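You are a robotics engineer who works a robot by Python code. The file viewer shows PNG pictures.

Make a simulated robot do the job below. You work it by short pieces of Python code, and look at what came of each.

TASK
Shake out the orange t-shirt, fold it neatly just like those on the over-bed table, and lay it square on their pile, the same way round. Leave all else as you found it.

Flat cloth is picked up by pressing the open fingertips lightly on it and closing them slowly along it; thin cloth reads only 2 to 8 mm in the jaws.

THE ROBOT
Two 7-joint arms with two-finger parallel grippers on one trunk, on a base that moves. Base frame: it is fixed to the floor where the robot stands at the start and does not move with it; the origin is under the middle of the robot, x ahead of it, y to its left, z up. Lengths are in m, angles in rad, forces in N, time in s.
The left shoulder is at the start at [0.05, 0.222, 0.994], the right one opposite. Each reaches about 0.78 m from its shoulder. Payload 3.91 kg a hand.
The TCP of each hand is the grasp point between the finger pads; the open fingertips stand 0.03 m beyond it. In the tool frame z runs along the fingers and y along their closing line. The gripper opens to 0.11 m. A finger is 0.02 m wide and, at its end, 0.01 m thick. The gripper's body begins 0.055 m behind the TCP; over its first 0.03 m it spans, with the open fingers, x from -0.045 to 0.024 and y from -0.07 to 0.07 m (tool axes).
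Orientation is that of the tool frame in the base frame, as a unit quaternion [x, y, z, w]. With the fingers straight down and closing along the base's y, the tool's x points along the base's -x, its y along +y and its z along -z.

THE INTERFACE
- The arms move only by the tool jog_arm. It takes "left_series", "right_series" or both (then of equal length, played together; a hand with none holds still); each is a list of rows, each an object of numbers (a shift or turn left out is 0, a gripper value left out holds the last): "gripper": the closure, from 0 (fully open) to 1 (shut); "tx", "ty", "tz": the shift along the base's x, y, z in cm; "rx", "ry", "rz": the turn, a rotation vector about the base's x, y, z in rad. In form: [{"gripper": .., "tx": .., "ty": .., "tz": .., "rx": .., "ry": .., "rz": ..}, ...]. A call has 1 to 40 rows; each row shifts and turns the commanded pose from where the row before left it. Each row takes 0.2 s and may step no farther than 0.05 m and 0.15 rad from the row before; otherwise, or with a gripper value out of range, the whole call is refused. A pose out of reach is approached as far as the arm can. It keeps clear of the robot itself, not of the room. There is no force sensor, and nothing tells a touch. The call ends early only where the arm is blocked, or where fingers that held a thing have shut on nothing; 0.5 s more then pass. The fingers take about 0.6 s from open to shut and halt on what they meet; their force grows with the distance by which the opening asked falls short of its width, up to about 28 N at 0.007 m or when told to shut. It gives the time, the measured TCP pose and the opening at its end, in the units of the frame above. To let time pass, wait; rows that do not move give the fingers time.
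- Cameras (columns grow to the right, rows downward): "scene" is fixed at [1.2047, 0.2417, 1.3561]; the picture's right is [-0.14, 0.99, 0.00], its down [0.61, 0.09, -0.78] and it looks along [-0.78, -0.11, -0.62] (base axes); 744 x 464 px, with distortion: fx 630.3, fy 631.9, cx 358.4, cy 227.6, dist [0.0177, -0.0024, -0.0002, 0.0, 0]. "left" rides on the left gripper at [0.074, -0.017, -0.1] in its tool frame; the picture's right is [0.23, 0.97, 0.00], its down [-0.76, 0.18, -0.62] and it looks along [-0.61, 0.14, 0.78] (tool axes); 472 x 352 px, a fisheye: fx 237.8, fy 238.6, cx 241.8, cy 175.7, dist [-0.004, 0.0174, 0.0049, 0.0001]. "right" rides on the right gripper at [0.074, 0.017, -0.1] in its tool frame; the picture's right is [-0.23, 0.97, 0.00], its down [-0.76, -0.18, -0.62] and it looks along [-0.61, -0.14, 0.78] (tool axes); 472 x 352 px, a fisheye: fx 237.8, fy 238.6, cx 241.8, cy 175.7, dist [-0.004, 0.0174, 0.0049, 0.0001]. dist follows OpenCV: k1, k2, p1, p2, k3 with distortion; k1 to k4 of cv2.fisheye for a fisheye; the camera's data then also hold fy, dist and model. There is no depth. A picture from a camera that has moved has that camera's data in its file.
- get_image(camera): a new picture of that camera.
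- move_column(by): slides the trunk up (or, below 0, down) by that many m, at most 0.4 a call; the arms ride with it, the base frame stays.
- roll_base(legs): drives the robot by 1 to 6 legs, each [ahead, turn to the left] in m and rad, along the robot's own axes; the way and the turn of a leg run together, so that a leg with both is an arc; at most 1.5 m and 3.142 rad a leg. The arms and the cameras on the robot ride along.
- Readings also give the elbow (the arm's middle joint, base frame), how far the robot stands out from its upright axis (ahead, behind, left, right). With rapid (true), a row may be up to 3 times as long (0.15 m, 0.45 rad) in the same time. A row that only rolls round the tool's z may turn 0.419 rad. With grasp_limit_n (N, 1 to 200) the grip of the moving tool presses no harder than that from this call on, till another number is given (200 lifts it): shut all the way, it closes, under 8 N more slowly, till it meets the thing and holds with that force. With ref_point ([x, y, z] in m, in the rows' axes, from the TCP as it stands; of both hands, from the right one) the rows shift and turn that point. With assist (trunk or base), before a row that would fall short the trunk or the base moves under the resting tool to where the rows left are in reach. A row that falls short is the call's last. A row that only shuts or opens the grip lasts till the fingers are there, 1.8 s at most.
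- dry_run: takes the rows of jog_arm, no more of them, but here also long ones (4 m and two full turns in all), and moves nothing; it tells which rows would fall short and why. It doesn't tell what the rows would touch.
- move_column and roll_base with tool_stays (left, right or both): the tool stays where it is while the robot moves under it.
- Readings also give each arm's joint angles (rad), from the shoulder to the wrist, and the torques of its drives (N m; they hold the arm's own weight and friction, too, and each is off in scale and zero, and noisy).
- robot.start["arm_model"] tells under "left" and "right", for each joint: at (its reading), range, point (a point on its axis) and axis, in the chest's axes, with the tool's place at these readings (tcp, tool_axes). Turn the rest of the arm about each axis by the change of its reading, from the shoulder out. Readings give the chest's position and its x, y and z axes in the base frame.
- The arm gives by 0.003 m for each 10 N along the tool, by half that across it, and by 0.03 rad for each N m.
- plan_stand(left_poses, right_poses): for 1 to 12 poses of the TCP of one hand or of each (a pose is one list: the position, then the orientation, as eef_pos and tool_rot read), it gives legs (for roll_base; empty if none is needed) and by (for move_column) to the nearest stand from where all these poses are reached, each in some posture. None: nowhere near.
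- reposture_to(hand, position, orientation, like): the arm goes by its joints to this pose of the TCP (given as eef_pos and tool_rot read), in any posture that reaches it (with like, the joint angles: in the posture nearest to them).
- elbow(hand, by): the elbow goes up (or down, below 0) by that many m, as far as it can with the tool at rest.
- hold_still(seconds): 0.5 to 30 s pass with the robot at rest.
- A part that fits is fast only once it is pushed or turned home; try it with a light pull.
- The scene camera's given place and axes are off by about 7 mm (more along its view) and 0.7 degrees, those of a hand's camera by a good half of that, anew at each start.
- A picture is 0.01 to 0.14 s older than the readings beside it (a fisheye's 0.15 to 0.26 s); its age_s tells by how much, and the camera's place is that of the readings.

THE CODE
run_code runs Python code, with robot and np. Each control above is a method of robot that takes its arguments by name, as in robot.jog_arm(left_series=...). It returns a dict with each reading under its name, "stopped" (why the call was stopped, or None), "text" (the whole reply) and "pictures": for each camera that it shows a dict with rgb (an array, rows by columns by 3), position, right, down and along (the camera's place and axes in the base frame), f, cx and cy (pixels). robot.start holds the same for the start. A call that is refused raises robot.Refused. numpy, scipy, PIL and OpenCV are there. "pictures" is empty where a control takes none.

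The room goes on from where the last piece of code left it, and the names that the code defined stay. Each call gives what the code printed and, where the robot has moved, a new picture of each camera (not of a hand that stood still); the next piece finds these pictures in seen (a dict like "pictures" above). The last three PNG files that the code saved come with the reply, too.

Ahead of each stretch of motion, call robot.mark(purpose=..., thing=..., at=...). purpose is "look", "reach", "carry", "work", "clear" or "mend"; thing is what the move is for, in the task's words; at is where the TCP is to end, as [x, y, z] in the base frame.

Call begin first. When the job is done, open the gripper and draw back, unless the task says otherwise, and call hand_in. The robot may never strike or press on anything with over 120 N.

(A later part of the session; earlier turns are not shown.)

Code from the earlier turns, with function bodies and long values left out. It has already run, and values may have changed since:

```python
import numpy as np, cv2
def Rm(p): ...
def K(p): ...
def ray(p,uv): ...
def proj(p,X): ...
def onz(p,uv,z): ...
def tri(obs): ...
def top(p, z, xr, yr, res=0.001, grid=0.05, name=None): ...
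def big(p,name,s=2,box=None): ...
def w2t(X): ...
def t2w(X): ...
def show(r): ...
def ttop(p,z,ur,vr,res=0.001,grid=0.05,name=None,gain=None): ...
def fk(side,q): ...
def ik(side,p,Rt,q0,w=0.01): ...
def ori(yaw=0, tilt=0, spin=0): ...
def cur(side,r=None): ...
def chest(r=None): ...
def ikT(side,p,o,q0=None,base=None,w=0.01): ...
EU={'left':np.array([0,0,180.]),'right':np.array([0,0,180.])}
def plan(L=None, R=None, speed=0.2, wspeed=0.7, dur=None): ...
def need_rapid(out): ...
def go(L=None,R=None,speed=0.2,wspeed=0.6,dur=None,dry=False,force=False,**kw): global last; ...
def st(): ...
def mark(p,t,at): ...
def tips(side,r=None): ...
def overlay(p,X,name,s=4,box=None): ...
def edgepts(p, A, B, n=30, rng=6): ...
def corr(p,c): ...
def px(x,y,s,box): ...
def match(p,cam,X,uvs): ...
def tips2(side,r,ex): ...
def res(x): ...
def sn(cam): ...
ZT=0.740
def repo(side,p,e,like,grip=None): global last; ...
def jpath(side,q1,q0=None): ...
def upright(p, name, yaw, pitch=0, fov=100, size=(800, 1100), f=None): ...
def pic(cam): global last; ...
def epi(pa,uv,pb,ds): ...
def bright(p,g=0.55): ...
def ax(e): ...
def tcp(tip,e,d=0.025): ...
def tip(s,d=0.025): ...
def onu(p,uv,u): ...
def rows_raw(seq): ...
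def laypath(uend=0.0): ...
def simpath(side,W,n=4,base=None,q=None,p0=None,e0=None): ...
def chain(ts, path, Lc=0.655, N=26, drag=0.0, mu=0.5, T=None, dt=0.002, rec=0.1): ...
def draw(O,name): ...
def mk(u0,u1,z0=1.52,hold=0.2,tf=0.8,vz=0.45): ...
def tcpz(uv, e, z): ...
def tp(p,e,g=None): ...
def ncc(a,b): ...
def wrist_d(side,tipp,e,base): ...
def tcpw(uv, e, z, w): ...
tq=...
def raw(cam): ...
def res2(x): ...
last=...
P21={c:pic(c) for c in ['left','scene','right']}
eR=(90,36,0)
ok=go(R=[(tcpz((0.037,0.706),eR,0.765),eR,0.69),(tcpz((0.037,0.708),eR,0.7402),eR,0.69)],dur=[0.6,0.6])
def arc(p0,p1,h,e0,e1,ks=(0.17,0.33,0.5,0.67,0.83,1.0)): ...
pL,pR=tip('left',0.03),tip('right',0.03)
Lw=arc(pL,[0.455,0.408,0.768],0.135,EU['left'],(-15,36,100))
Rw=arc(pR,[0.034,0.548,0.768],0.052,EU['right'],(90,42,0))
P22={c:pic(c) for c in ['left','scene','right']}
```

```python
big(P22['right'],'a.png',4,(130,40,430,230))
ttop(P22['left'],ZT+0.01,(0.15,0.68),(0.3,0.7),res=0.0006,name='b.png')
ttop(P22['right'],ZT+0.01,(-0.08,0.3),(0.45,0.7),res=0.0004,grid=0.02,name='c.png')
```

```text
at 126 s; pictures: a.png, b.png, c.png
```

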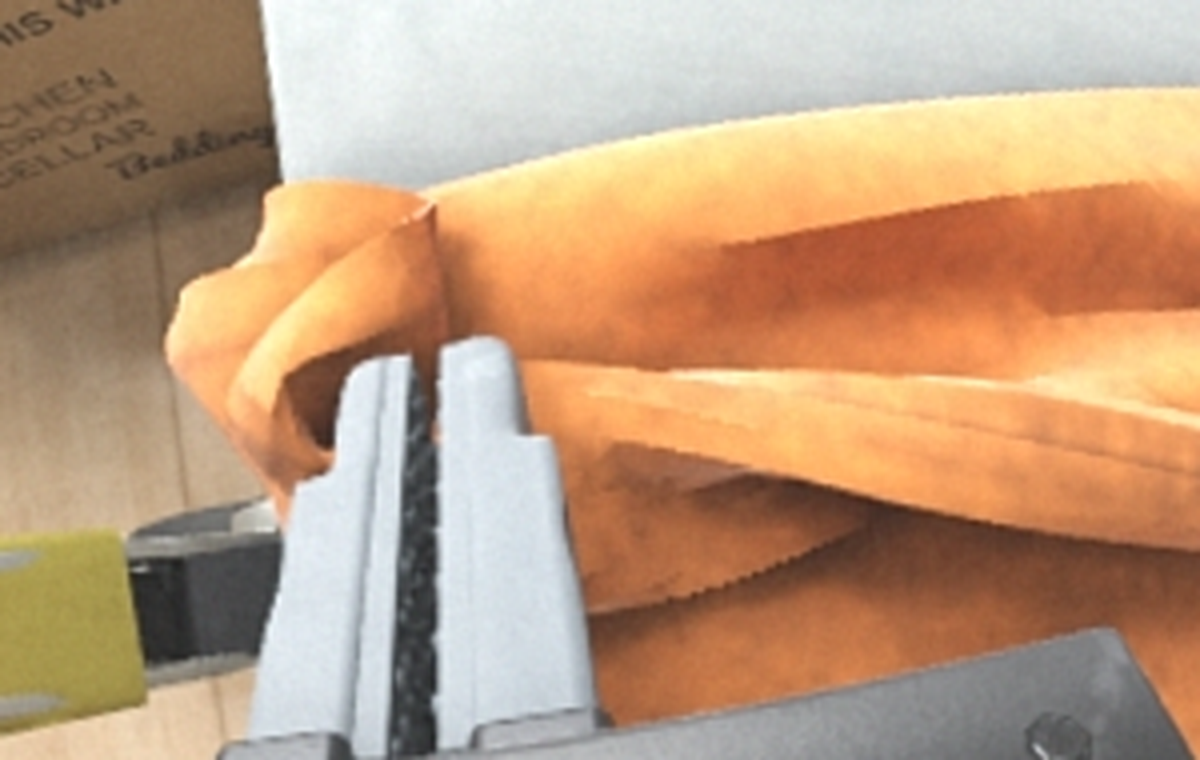

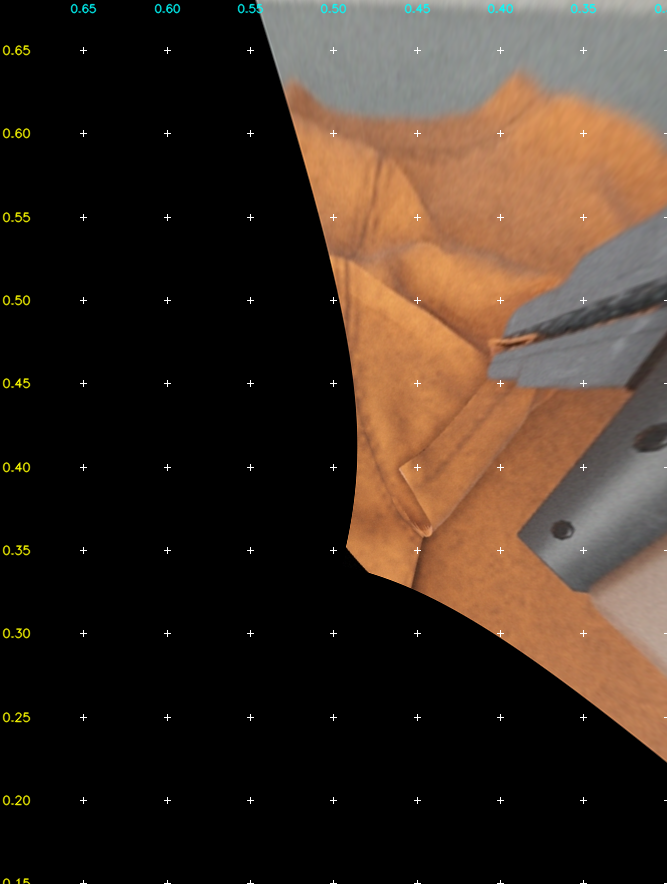

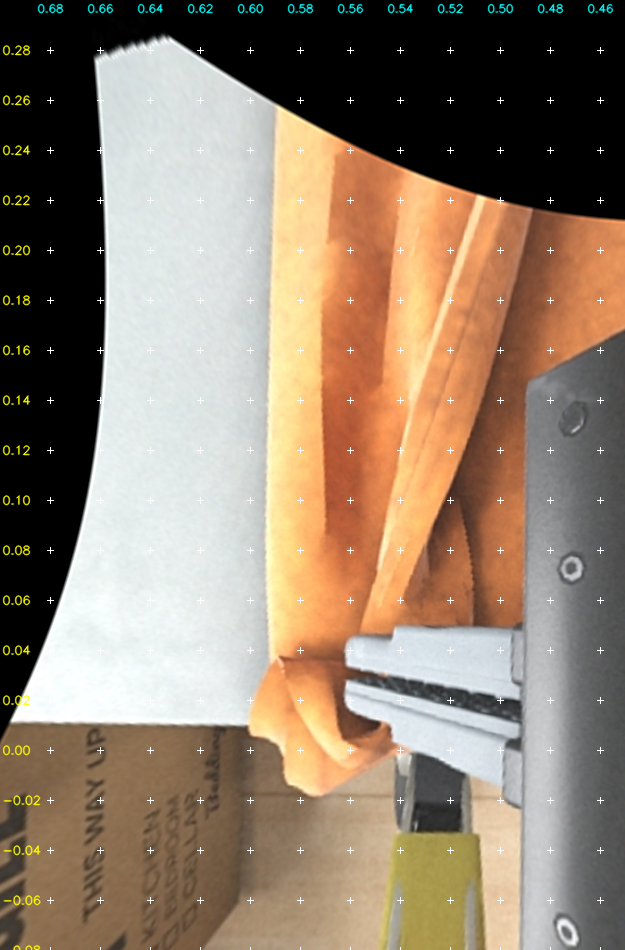

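```python
def onarc(u,vc,Rr,ph,sgn=1,z0=0.745): return np.array([u,vc+sgn*Rr*np.cos(np.radians(ph)),z0+Rr*np.sin(np.radians(ph))])
Lw=[tq([0.457,0.47,0.86],(-10,38,95)),tq(onarc(0.461,0.607,0.195,95),(0,42,90)),tq(onarc(0.464,0.607,0.197,68),(3,42,90))]
Rw=[tq([0.035,0.572,0.80],(90,42,0)),tq(onarc(0.036,0.6225,0.078,95),(90,42,0)),tq(onarc(0.037,0.6225,0.078,62),(90,42,0))]
mark('mend','orange t-shirt: lay the left flap over again, flat',Lw[-1][0])
go(L=Lw,R=Rw,dur=[0.8,0.9,0.7])
P23={c:pic(c) for c in ['left','scene','right']}
big(P23['right'],'a.png',2.5)
ttop(P23['scene'],ZT+0.005,(-0.1,0.45),(0.1,0.8),res=0.0007,name='b.png')
```

```text
t 129.3 stopped None | L [0.4441 0.6801 0.9503] 0.0045 | R [0.0375 0.639  0.8358] 0.0031 | chest [-0.211  0.412  1.12 ] hd 0.3
  qL [1.045, 0.581, -0.756, 1.356, 0.639, -1.281, -1.045] qR [1.279, -0.101, -1.833, 1.759, -2.25, 0.737, 0.536] oerr [np.float64(0.2), np.float64(0.4)]
at 130 s; pictures: scene, right, left, a.png, b.png
```

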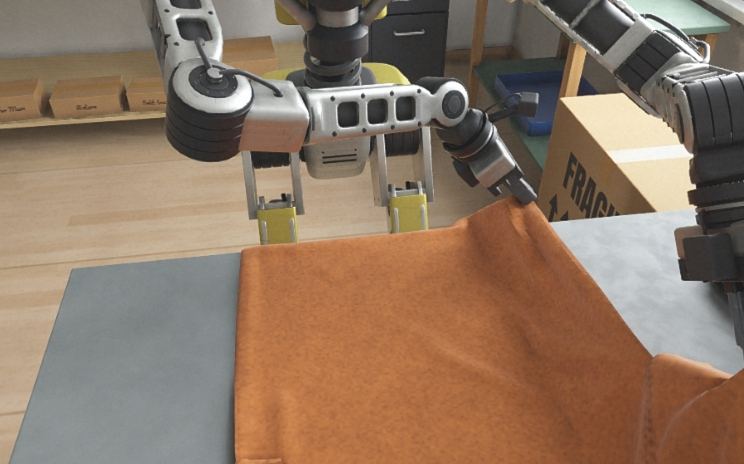

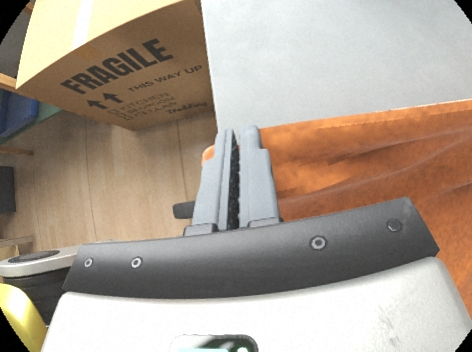

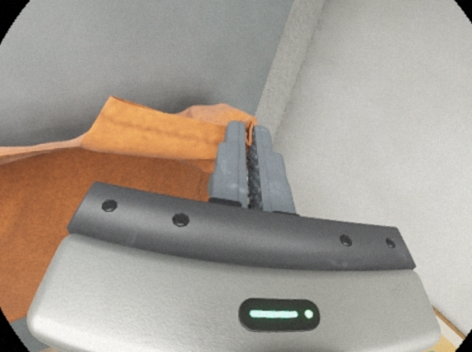

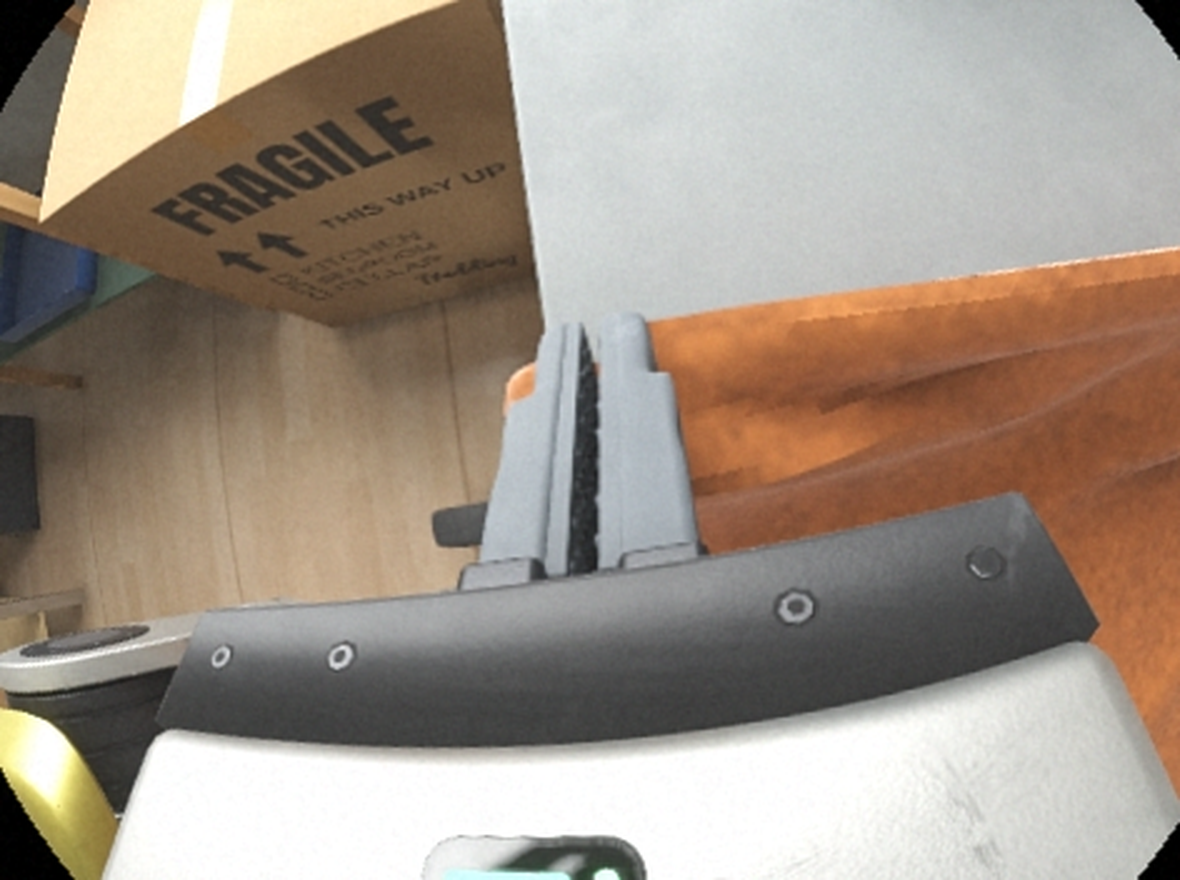

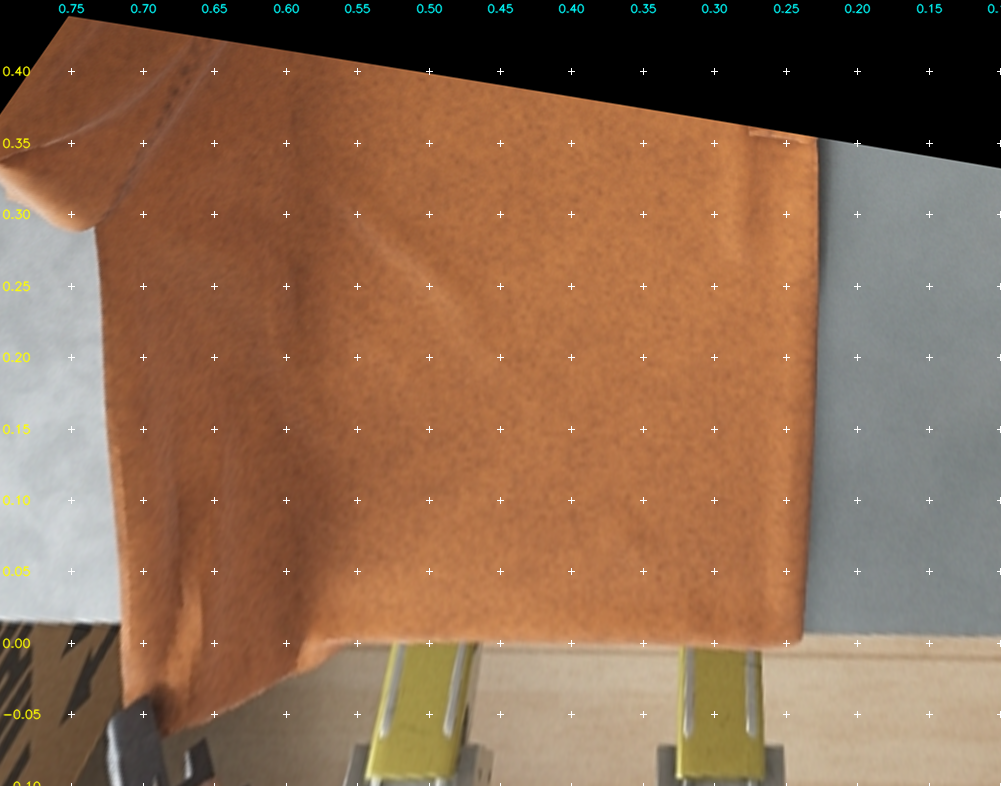

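```python
Lw=[tq([0.461,0.61,0.932],(2,42,90)),tq([0.458,0.535,0.885],(0,41,90)),tq([0.456,0.485,0.825],(0,40,90)),tq([0.456,0.46,0.776],(0,38,90))]
Rw=[tq([0.036,0.632,0.816],(90,46,0)),tq([0.035,0.608,0.803],(90,50,0)),tq([0.035,0.592,0.787],(90,54,0)),tq([0.034,0.583,0.773],(90,56,0))]
mark('work','orange t-shirt: fold its left side onto the back',Lw[-1][0])
go(L=Lw,R=Rw,dur=[0.7,0.7,0.7,0.7])
P24={c:pic(c) for c in ['left','scene','right']}
a=ttop(P24['right'],ZT+0.01,(-0.08,0.3),(0.45,0.7),res=0.0005,grid=0.02,name='a.png')
ttop(P24['scene'],ZT+0.005,(-0.1,0.45),(0.1,0.8),res=0.0007,name='b.png')
ttop(P24['left'],ZT+0.01,(0.15,0.68),(0.3,0.7),res=0.0006,name='c.png')
```

```text
t 133.2 stopped None | L [0.4378 0.4595 0.7997] 0.0045 | R [0.0339 0.5578 0.7903] 0.0031 | chest [-0.211  0.412  1.12 ] hd 0.4
  qL [0.969, 0.052, -0.993, 0.941, 0.316, -1.084, -0.757] qR [0.946, 0.311, -1.803, 1.946, -2.627, 0.494, 0.403] oerr [np.float64(0.4), np.float64(0.4)]
at 133 s; pictures: scene, right, left, a.png, b.png, c.png
```

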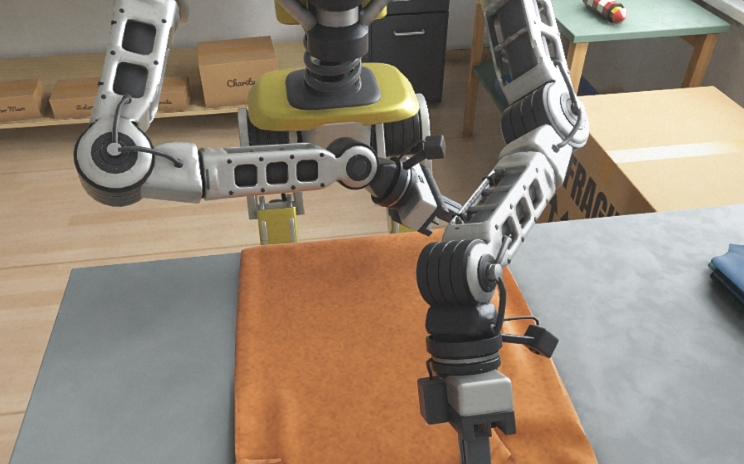

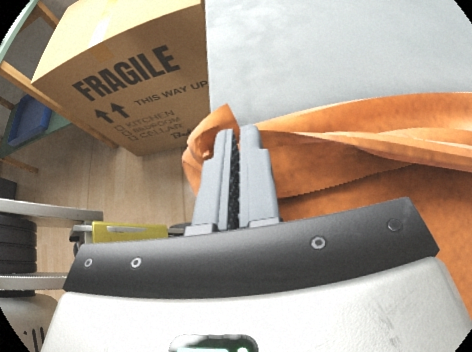

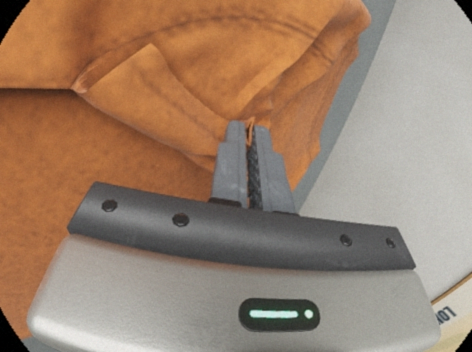

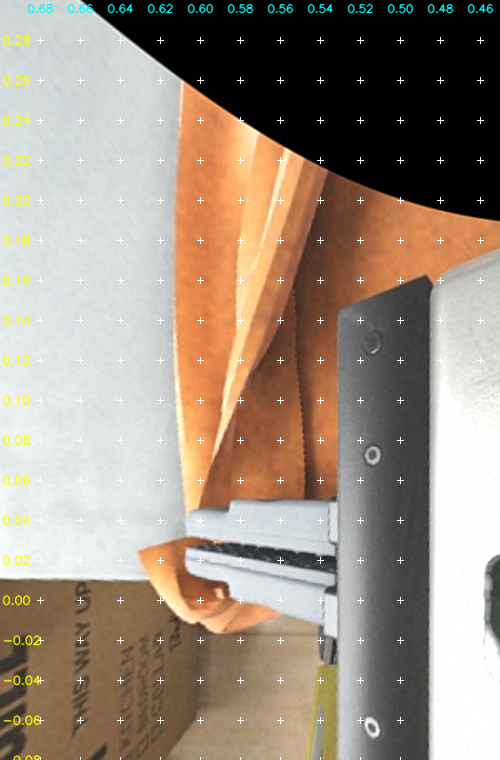

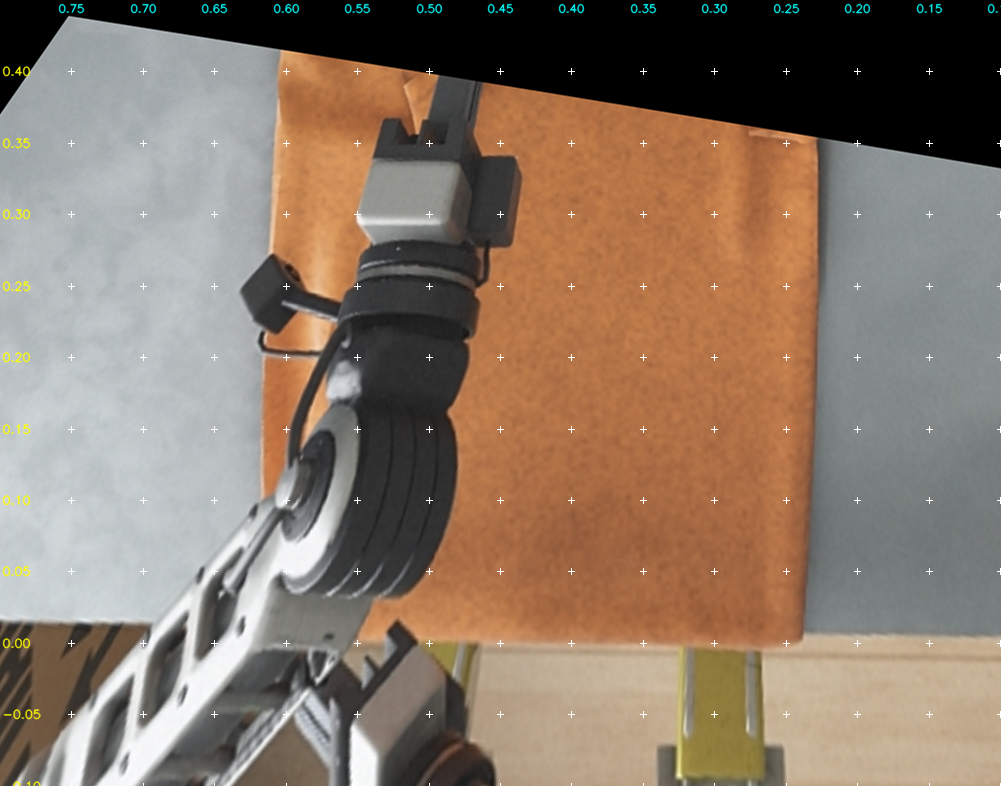

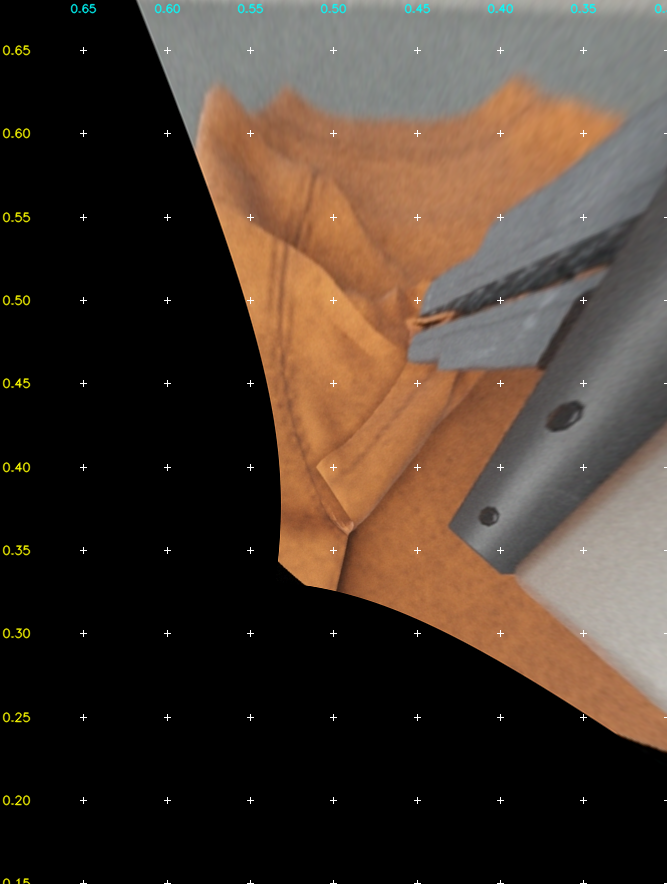

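```python
Lw=[tq([0.456,0.452,0.783],(0,38,90),1.0),tq([0.456,0.44,0.79],(0,38,90),0.72),tq([0.45,0.42,0.83],(0,38,90),0.68),tq([0.37,0.50,0.93],(-5,35,60),0.66)]
Rw=[tq([0.034,0.574,0.781],(90,56,0),1.0),tq([0.034,0.556,0.787],(90,56,0),0.72),tq([0.034,0.52,0.815],(90,52,0),0.68),tq([0.09,0.40,0.88],(70,40,0),0.66)]
mark('clear','orange t-shirt',Lw[-1][0])
go(L=Lw,R=Rw,dur=[0.4,0.5,0.6,1.2])
P25={c:pic(c) for c in ['left','scene','right']}
a=ttop(P25['right'],ZT+0.01,(-0.08,0.45),(0.2,0.7),res=0.0006,name='a.png')
ttop(P25['scene'],ZT+0.005,(-0.1,0.45),(0.1,0.8),res=0.0007,name='b.png')
ttop(P25['left'],ZT+0.01,(0.1,0.68),(0.15,0.7),res=0.0006,name='c.png')
```

```text
t 136.7 stopped None | L [0.3522 0.5016 0.9546] 0.0381 | R [0.0832 0.3818 0.9025] 0.0378 | chest [-0.211  0.412  1.12 ] hd 0.4
  qL [1.096, 0.384, -0.96, 1.66, 0.648, -1.607, -1.246] qR [1.363, 0.857, -1.71, 2.48, -2.239, 0.873, 0.564] oerr [np.float64(0.5), np.float64(0.3)]
at 137 s; pictures: scene, right, left, a.png, b.png, c.png
```

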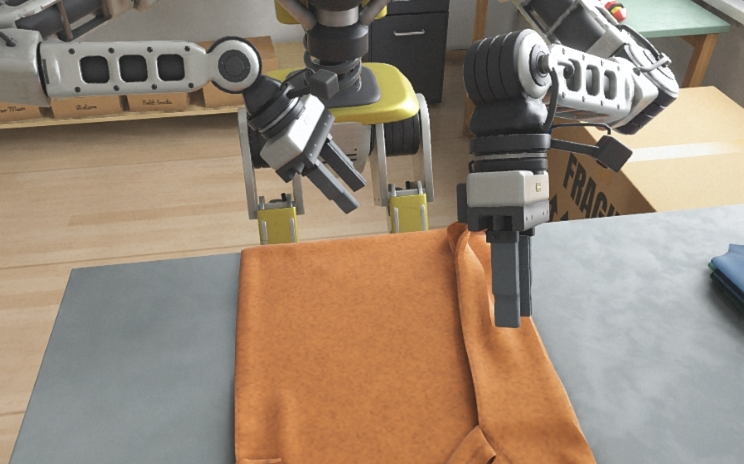

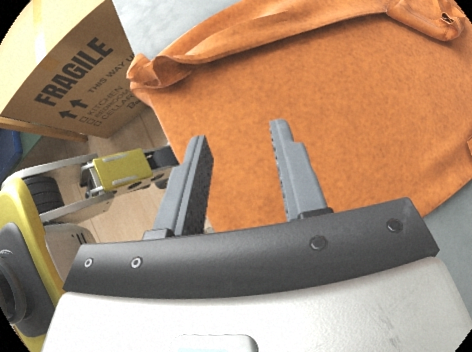

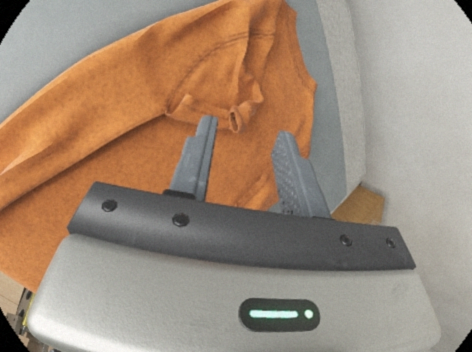

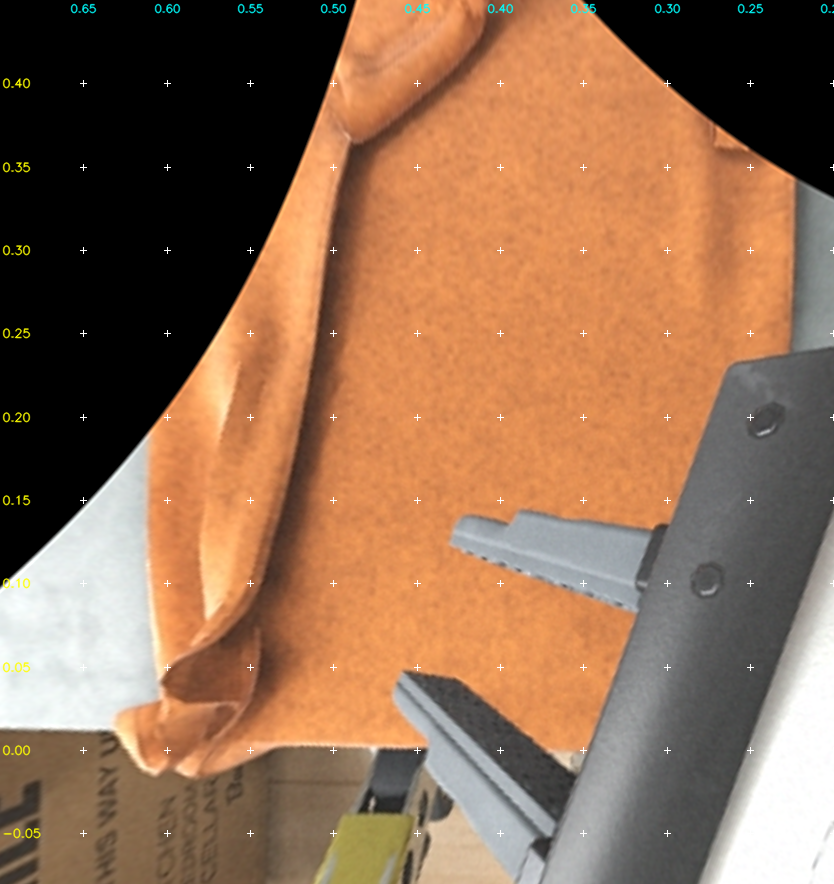

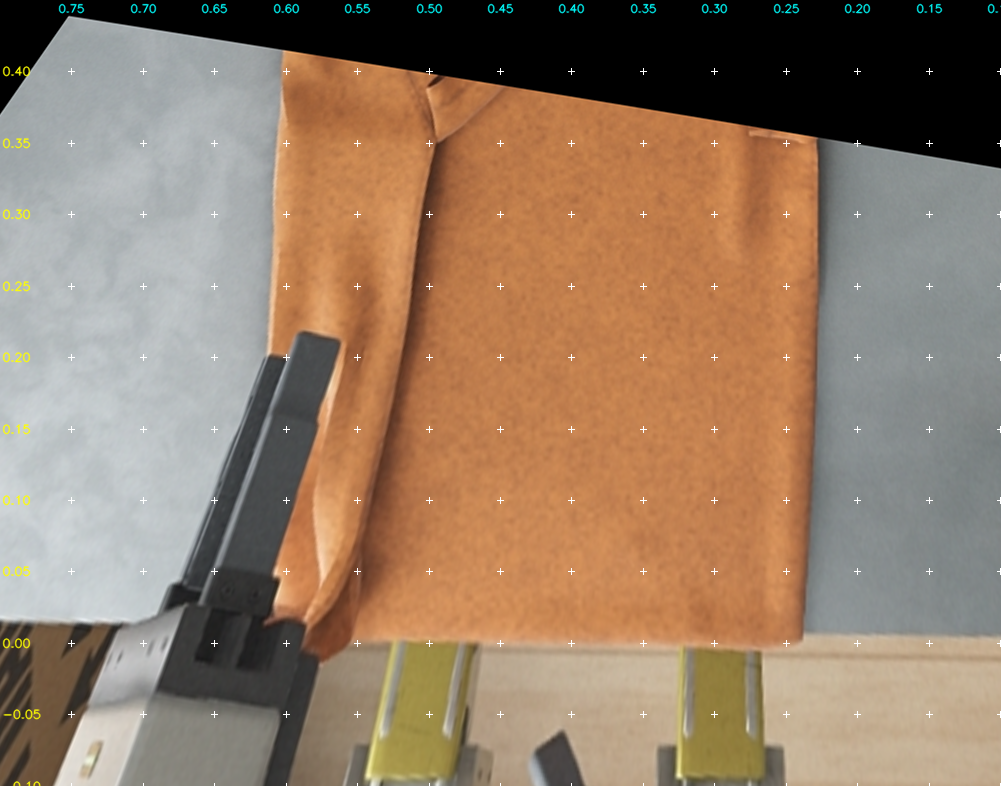

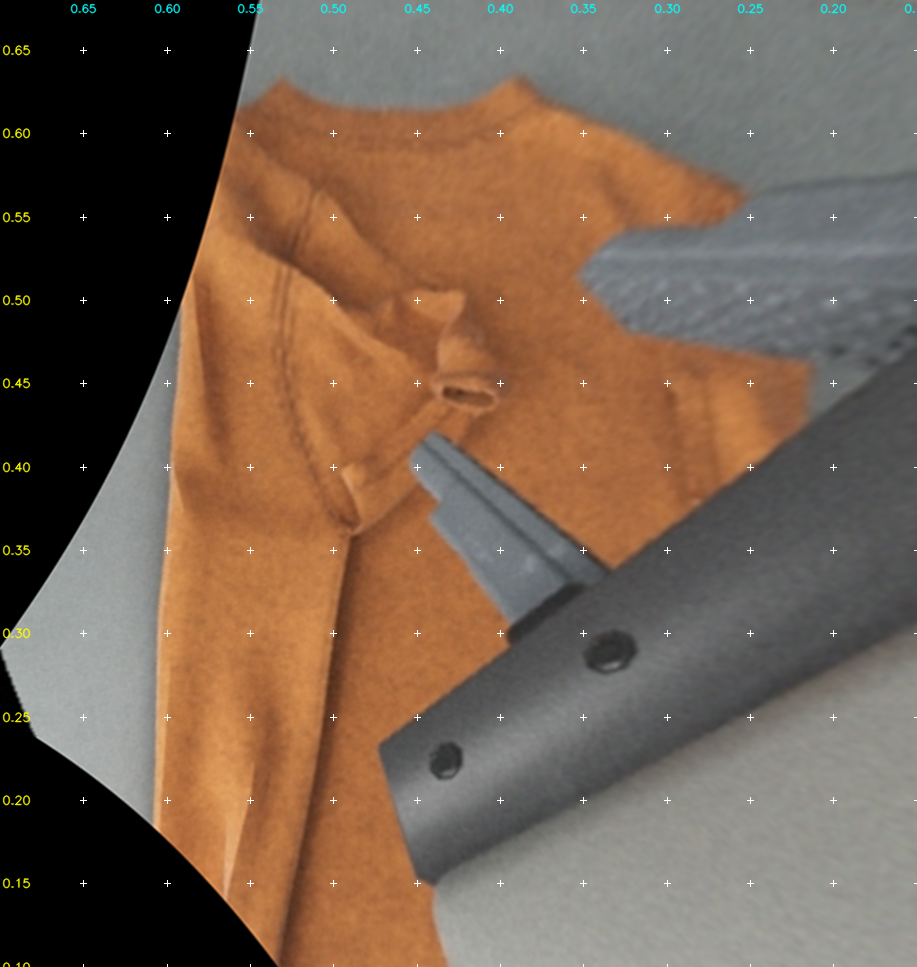

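```python
big(P25['left'],'a.png',7,(150,40,310,170))
big(P25['right'],'b.png',8,(115,20,255,120))
big(P25['right'],'c.png',8,(370,0,472,80))
```

```text
at 137 s; pictures: a.png, b.png, c.png
```

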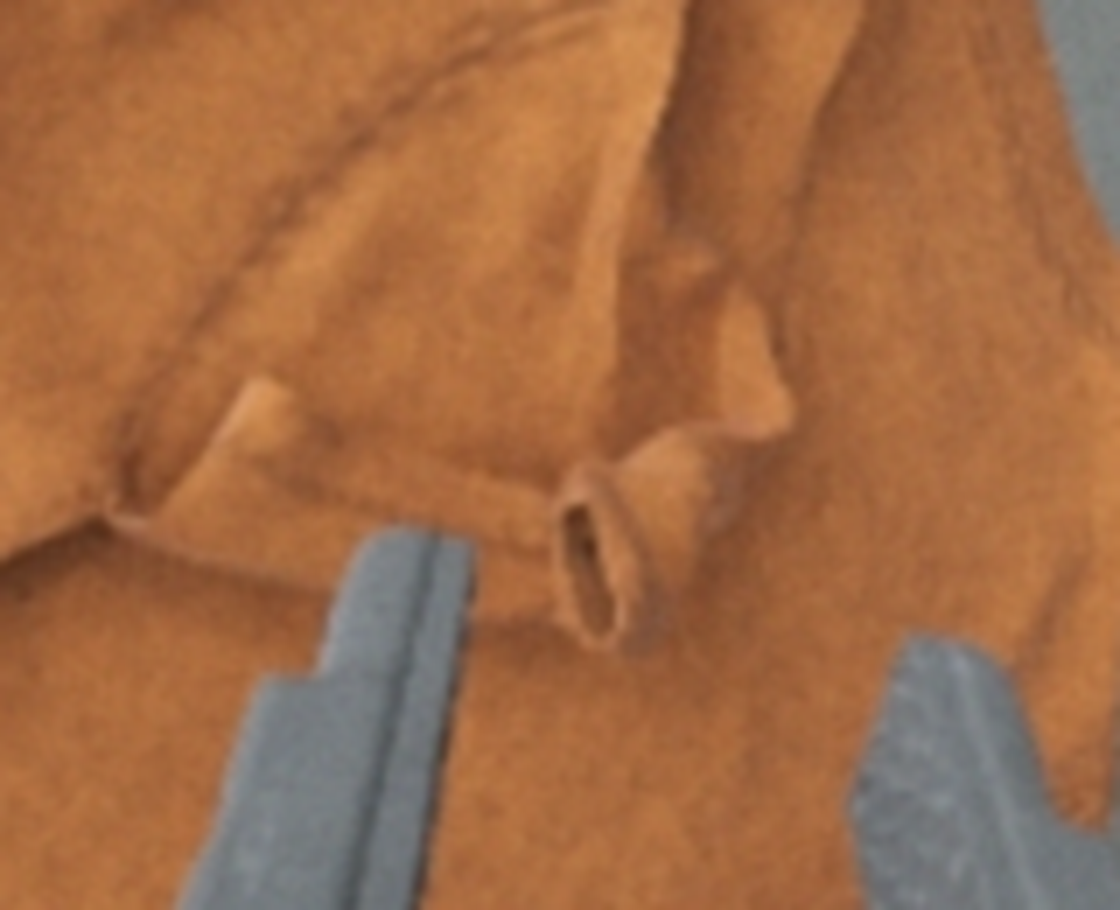

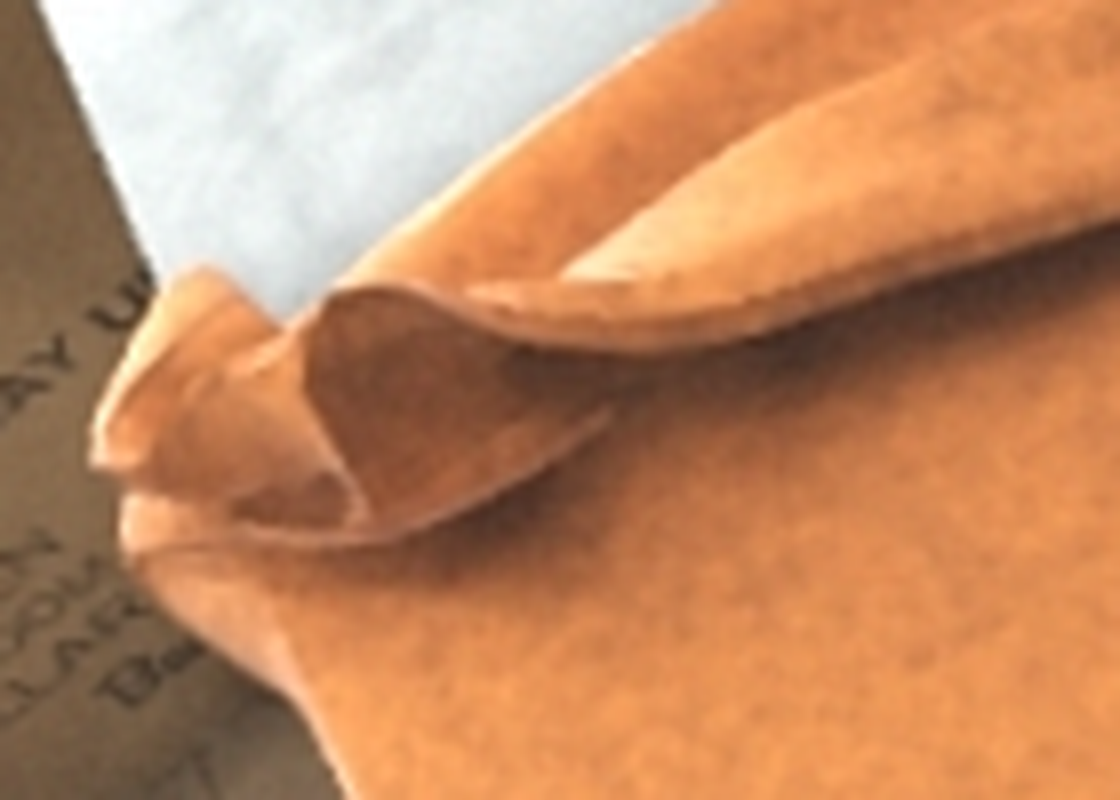

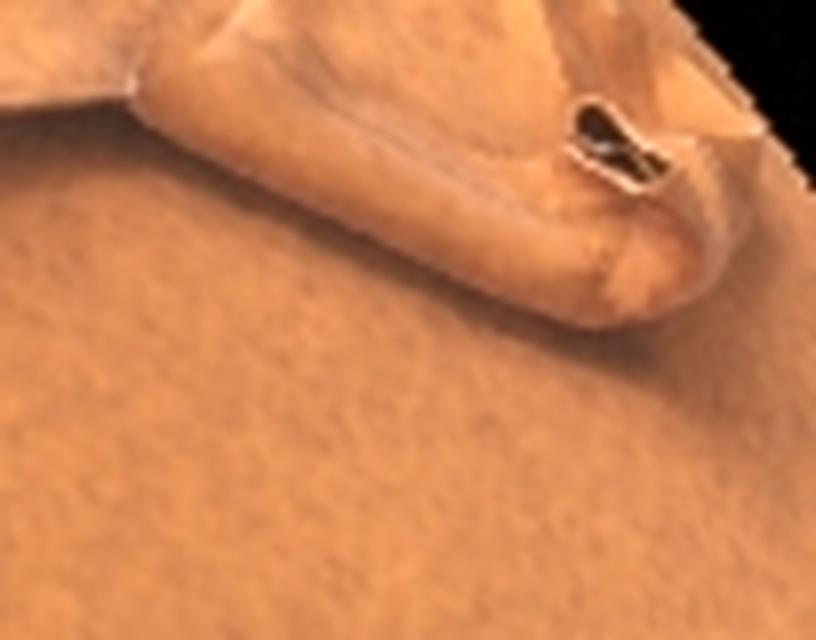

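```python
for n,a,b in [('tip',(590,560),(620,145)),('top',(790,420),(762,132)),('armpit',(108,515),(130,90)),('low',(262,385),(240,5))]:
    X,e=tri([(P25['left'],px(*a,7,(150,40))),(P25['right'],px(*b,8,(370,0)))]); print(n,w2t(X).round(3),e)
big(P25['scene'],'a.png',9,(430,210,510,290))
for n,uv in [('corner',(205,268)),('peak',(370,285)),('hem',(95,465)),('low',(130,555)),('wallbase',(400,535))]:
    d=ray(P25['right'],[px(*uv,8,(115,20))])[0]; c=P25['right']['position']
    print(n,[(w2t(c+d*(z-c[2])/d[2]).round(3).tolist(),proj(P25['scene'],c+d*(z-c[2])/d[2])[0].round(0).tolist()) for z in (0.75,0.765,0.78)])
```

```text
tip [0.433 0.434 0.779] [array([1.6, 0.6]), array([-1.6, -0.1])]
top [0.496 0.428 0.765] [array([1.4, 0.6]), array([-1.5, -0.1])]
armpit [0.36  0.489 0.756] [array([1.2, 0.3]), array([-1.1, -0.2])]
low [0.396 0.495 0.759] [array([1. , 0.3]), array([-0.9, -0.1])]
corner [([0.022, 0.629, 0.75], [497.0, 228.0]), ([0.026, 0.615, 0.765], [490.0, 223.0]), ([0.03, 0.601, 0.78], [483.0, 218.0])]
peak [([0.048, 0.6, 0.75], [484.0, 241.0]), ([0.051, 0.587, 0.765], [478.0, 235.0]), ([0.054, 0.575, 0.78], [471.0, 229.0])]
hem [([-0.014, 0.606, 0.75], [476.0, 216.0]), ([-0.008, 0.593, 0.765], [470.0, 211.0]), ([-0.002, 0.58, 0.78], [464.0, 206.0])]
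low [([-0.015, 0.583, 0.75], [461.0, 217.0]), ([-0.009, 0.571, 0.765], [456.0, 212.0]), ([-0.003, 0.56, 0.78], [451.0, 208.0])]
wallbase [([0.032, 0.55, 0.75], [449.0, 238.0]), ([0.036, 0.54, 0.765], [444.0, 232.0]), ([0.039, 0.53, 0.78], [439.0, 226.0])]
at 137 s; pictures: a.png
```

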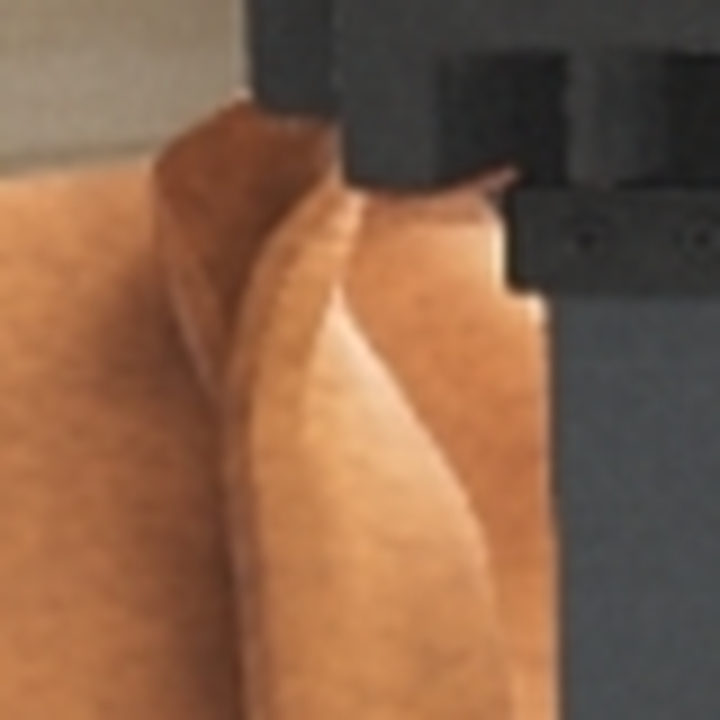

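```python
eL=(-18,25,105); eR=(90,14,0)
mark('mend','curled sleeve end and hem corner of the orange t-shirt',tcp([0.44,0.43,0.77],eL,0.03))
go(L=[tq([0.425,0.437,0.81],eL,0.66)],R=[tq([0.04,0.53,0.85],(85,25,0),0.64),tq([0.022,0.608,0.80],eR,0.64)],dur=[1.1,0.9])
P26={c:pic(c) for c in ['left','right']}
big(P26['right'],'a.png',4,(130,40,360,220))
big(P26['left'],'b.png',4,(130,40,360,220))
```

```text
rows 10 max step 3.6 0.15 right hand would fall short: row 7, 8, 9, 10 (row 7: the arm would meet the other arm; short by 0.014 m and 0.035 rad; another posture of the arm reaches the last pose; with assist the robot looks for a place from which the rows are in reach)
at 137 s; pictures: scene, a.png, b.png
```

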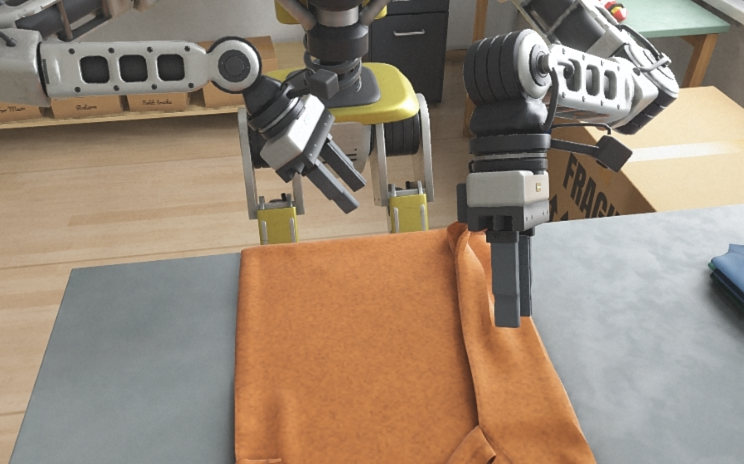

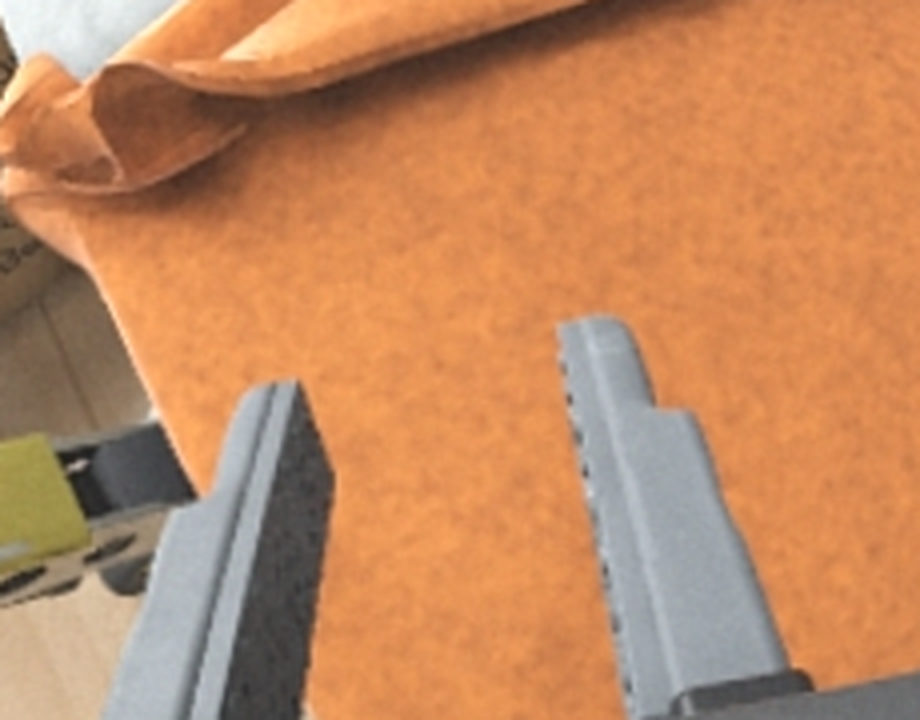

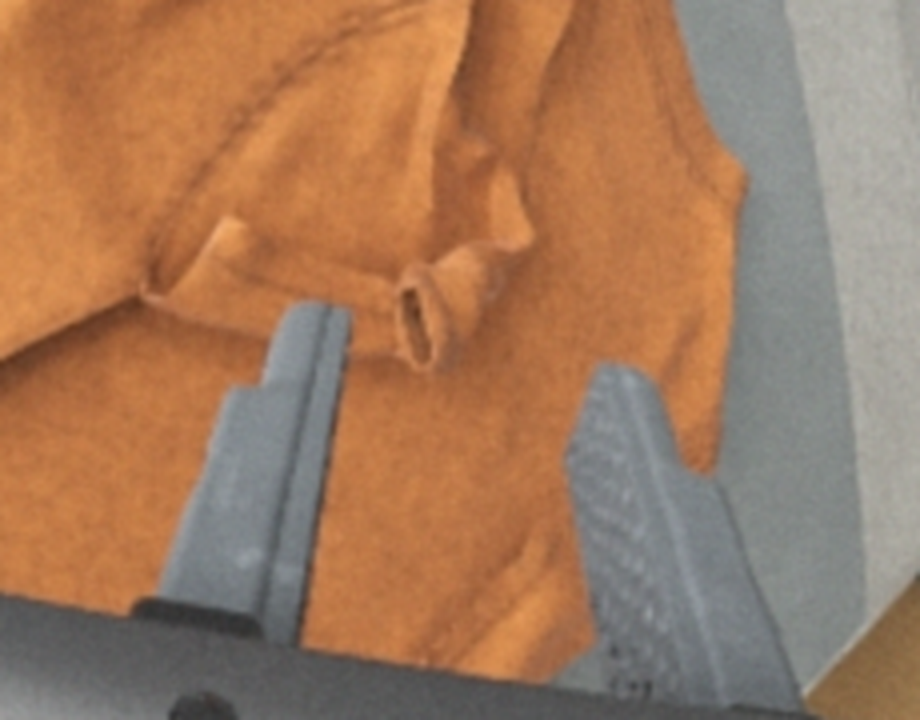

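```python
eL=(-18,25,105)
mark('mend','curled sleeve end of the orange t-shirt',tcp([0.441,0.43,0.768],eL,0.03))
go(L=[tq([0.424,0.437,0.805],eL,0.68),tq([0.441,0.43,0.768],eL,0.68)],dur=[1.2,0.7])
big(pic('left'),'b.png',4,(130,40,360,220))
```

```text
t 139.1 stopped None | L [0.4293 0.4348 0.7946] 0.035 | R [0.0834 0.3818 0.9027] 0.0378 | chest [-0.211  0.412  1.12 ] hd 0.4
  qL [1.056, -0.059, -0.887, 0.693, 0.593, -1.134, -1.03] qR [1.365, 0.857, -1.71, 2.48, -2.238, 0.871, 0.562] oerr [np.float64(0.3), np.float64(0.3)]
at 139 s; pictures: scene, left, b.png
```

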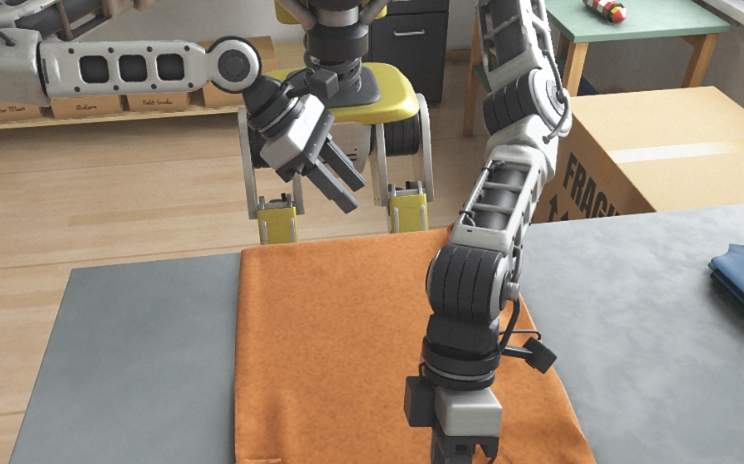

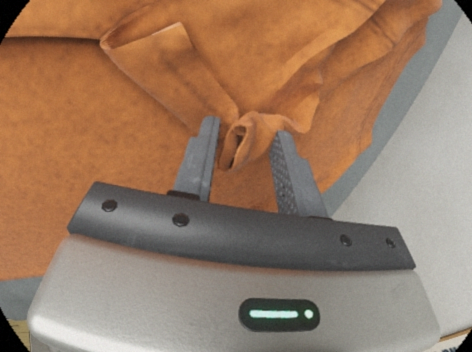

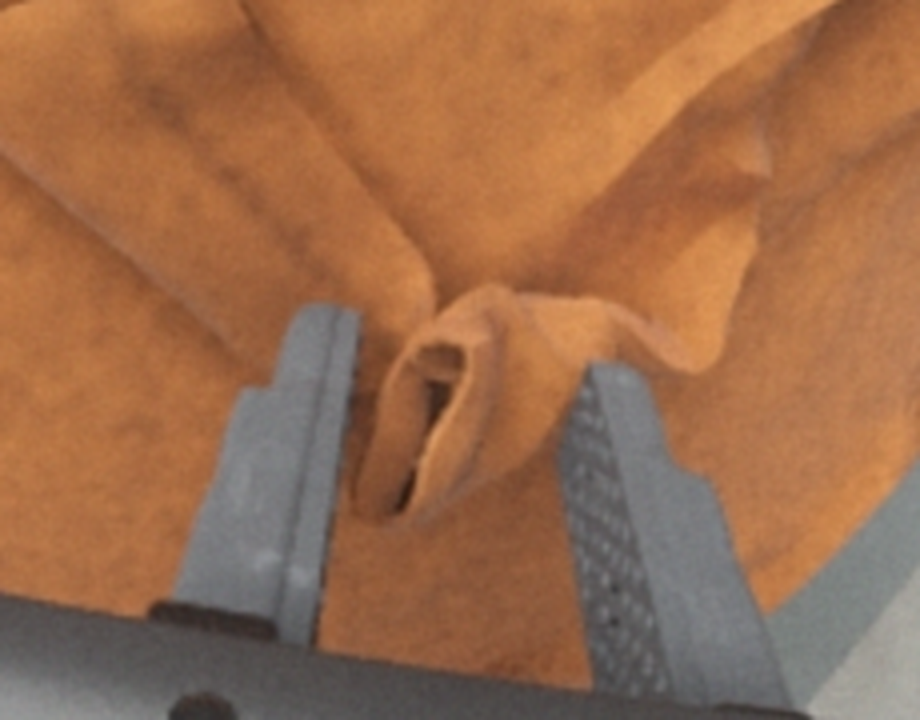

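```python
go(L=[(None,None,1.0),(None,None,1.0)],dur=[0.6,0.2])
if last['left_width']>0.002:
    go(L=[tq([0.448,0.405,0.779],(-13,35,100)),tq([0.463,0.372,0.764],(-8,44,95))],dur=[0.7,0.8])
P27={c:pic(c) for c in ['left','right']}
big(P27['left'],'b.png',3,(60,0,420,220))
ttop(P27['left'],ZT+0.012,(0.25,0.68),(0.3,0.65),res=0.0006,name='c.png')
```

```text
t 140.4 stopped None | L [0.4291 0.4341 0.795 ] 0.0039 | R [0.0834 0.3817 0.9027] 0.0378 | chest [-0.211  0.412  1.12 ] hd 0.4
  qL [1.052, -0.056, -0.881, 0.696, 0.599, -1.133, -1.03] qR [1.365, 0.857, -1.71, 2.48, -2.238, 0.871, 0.562] oerr [np.float64(0.4), np.float64(0.3)]
t 142.5 stopped None | L [0.4423 0.3751 0.7854] 0.0039 | R [0.0833 0.3819 0.9027] 0.0378 | chest [-0.211  0.412  1.12 ] hd 0.4
  qL [0.991, -0.173, -1.023, 0.654, 0.211, -0.85, -0.693] qR [1.365, 0.857, -1.71, 2.48, -2.238, 0.871, 0.562] oerr [np.float64(0.3), np.float64(0.3)]
at 143 s; pictures: scene, left, b.png, c.png
```

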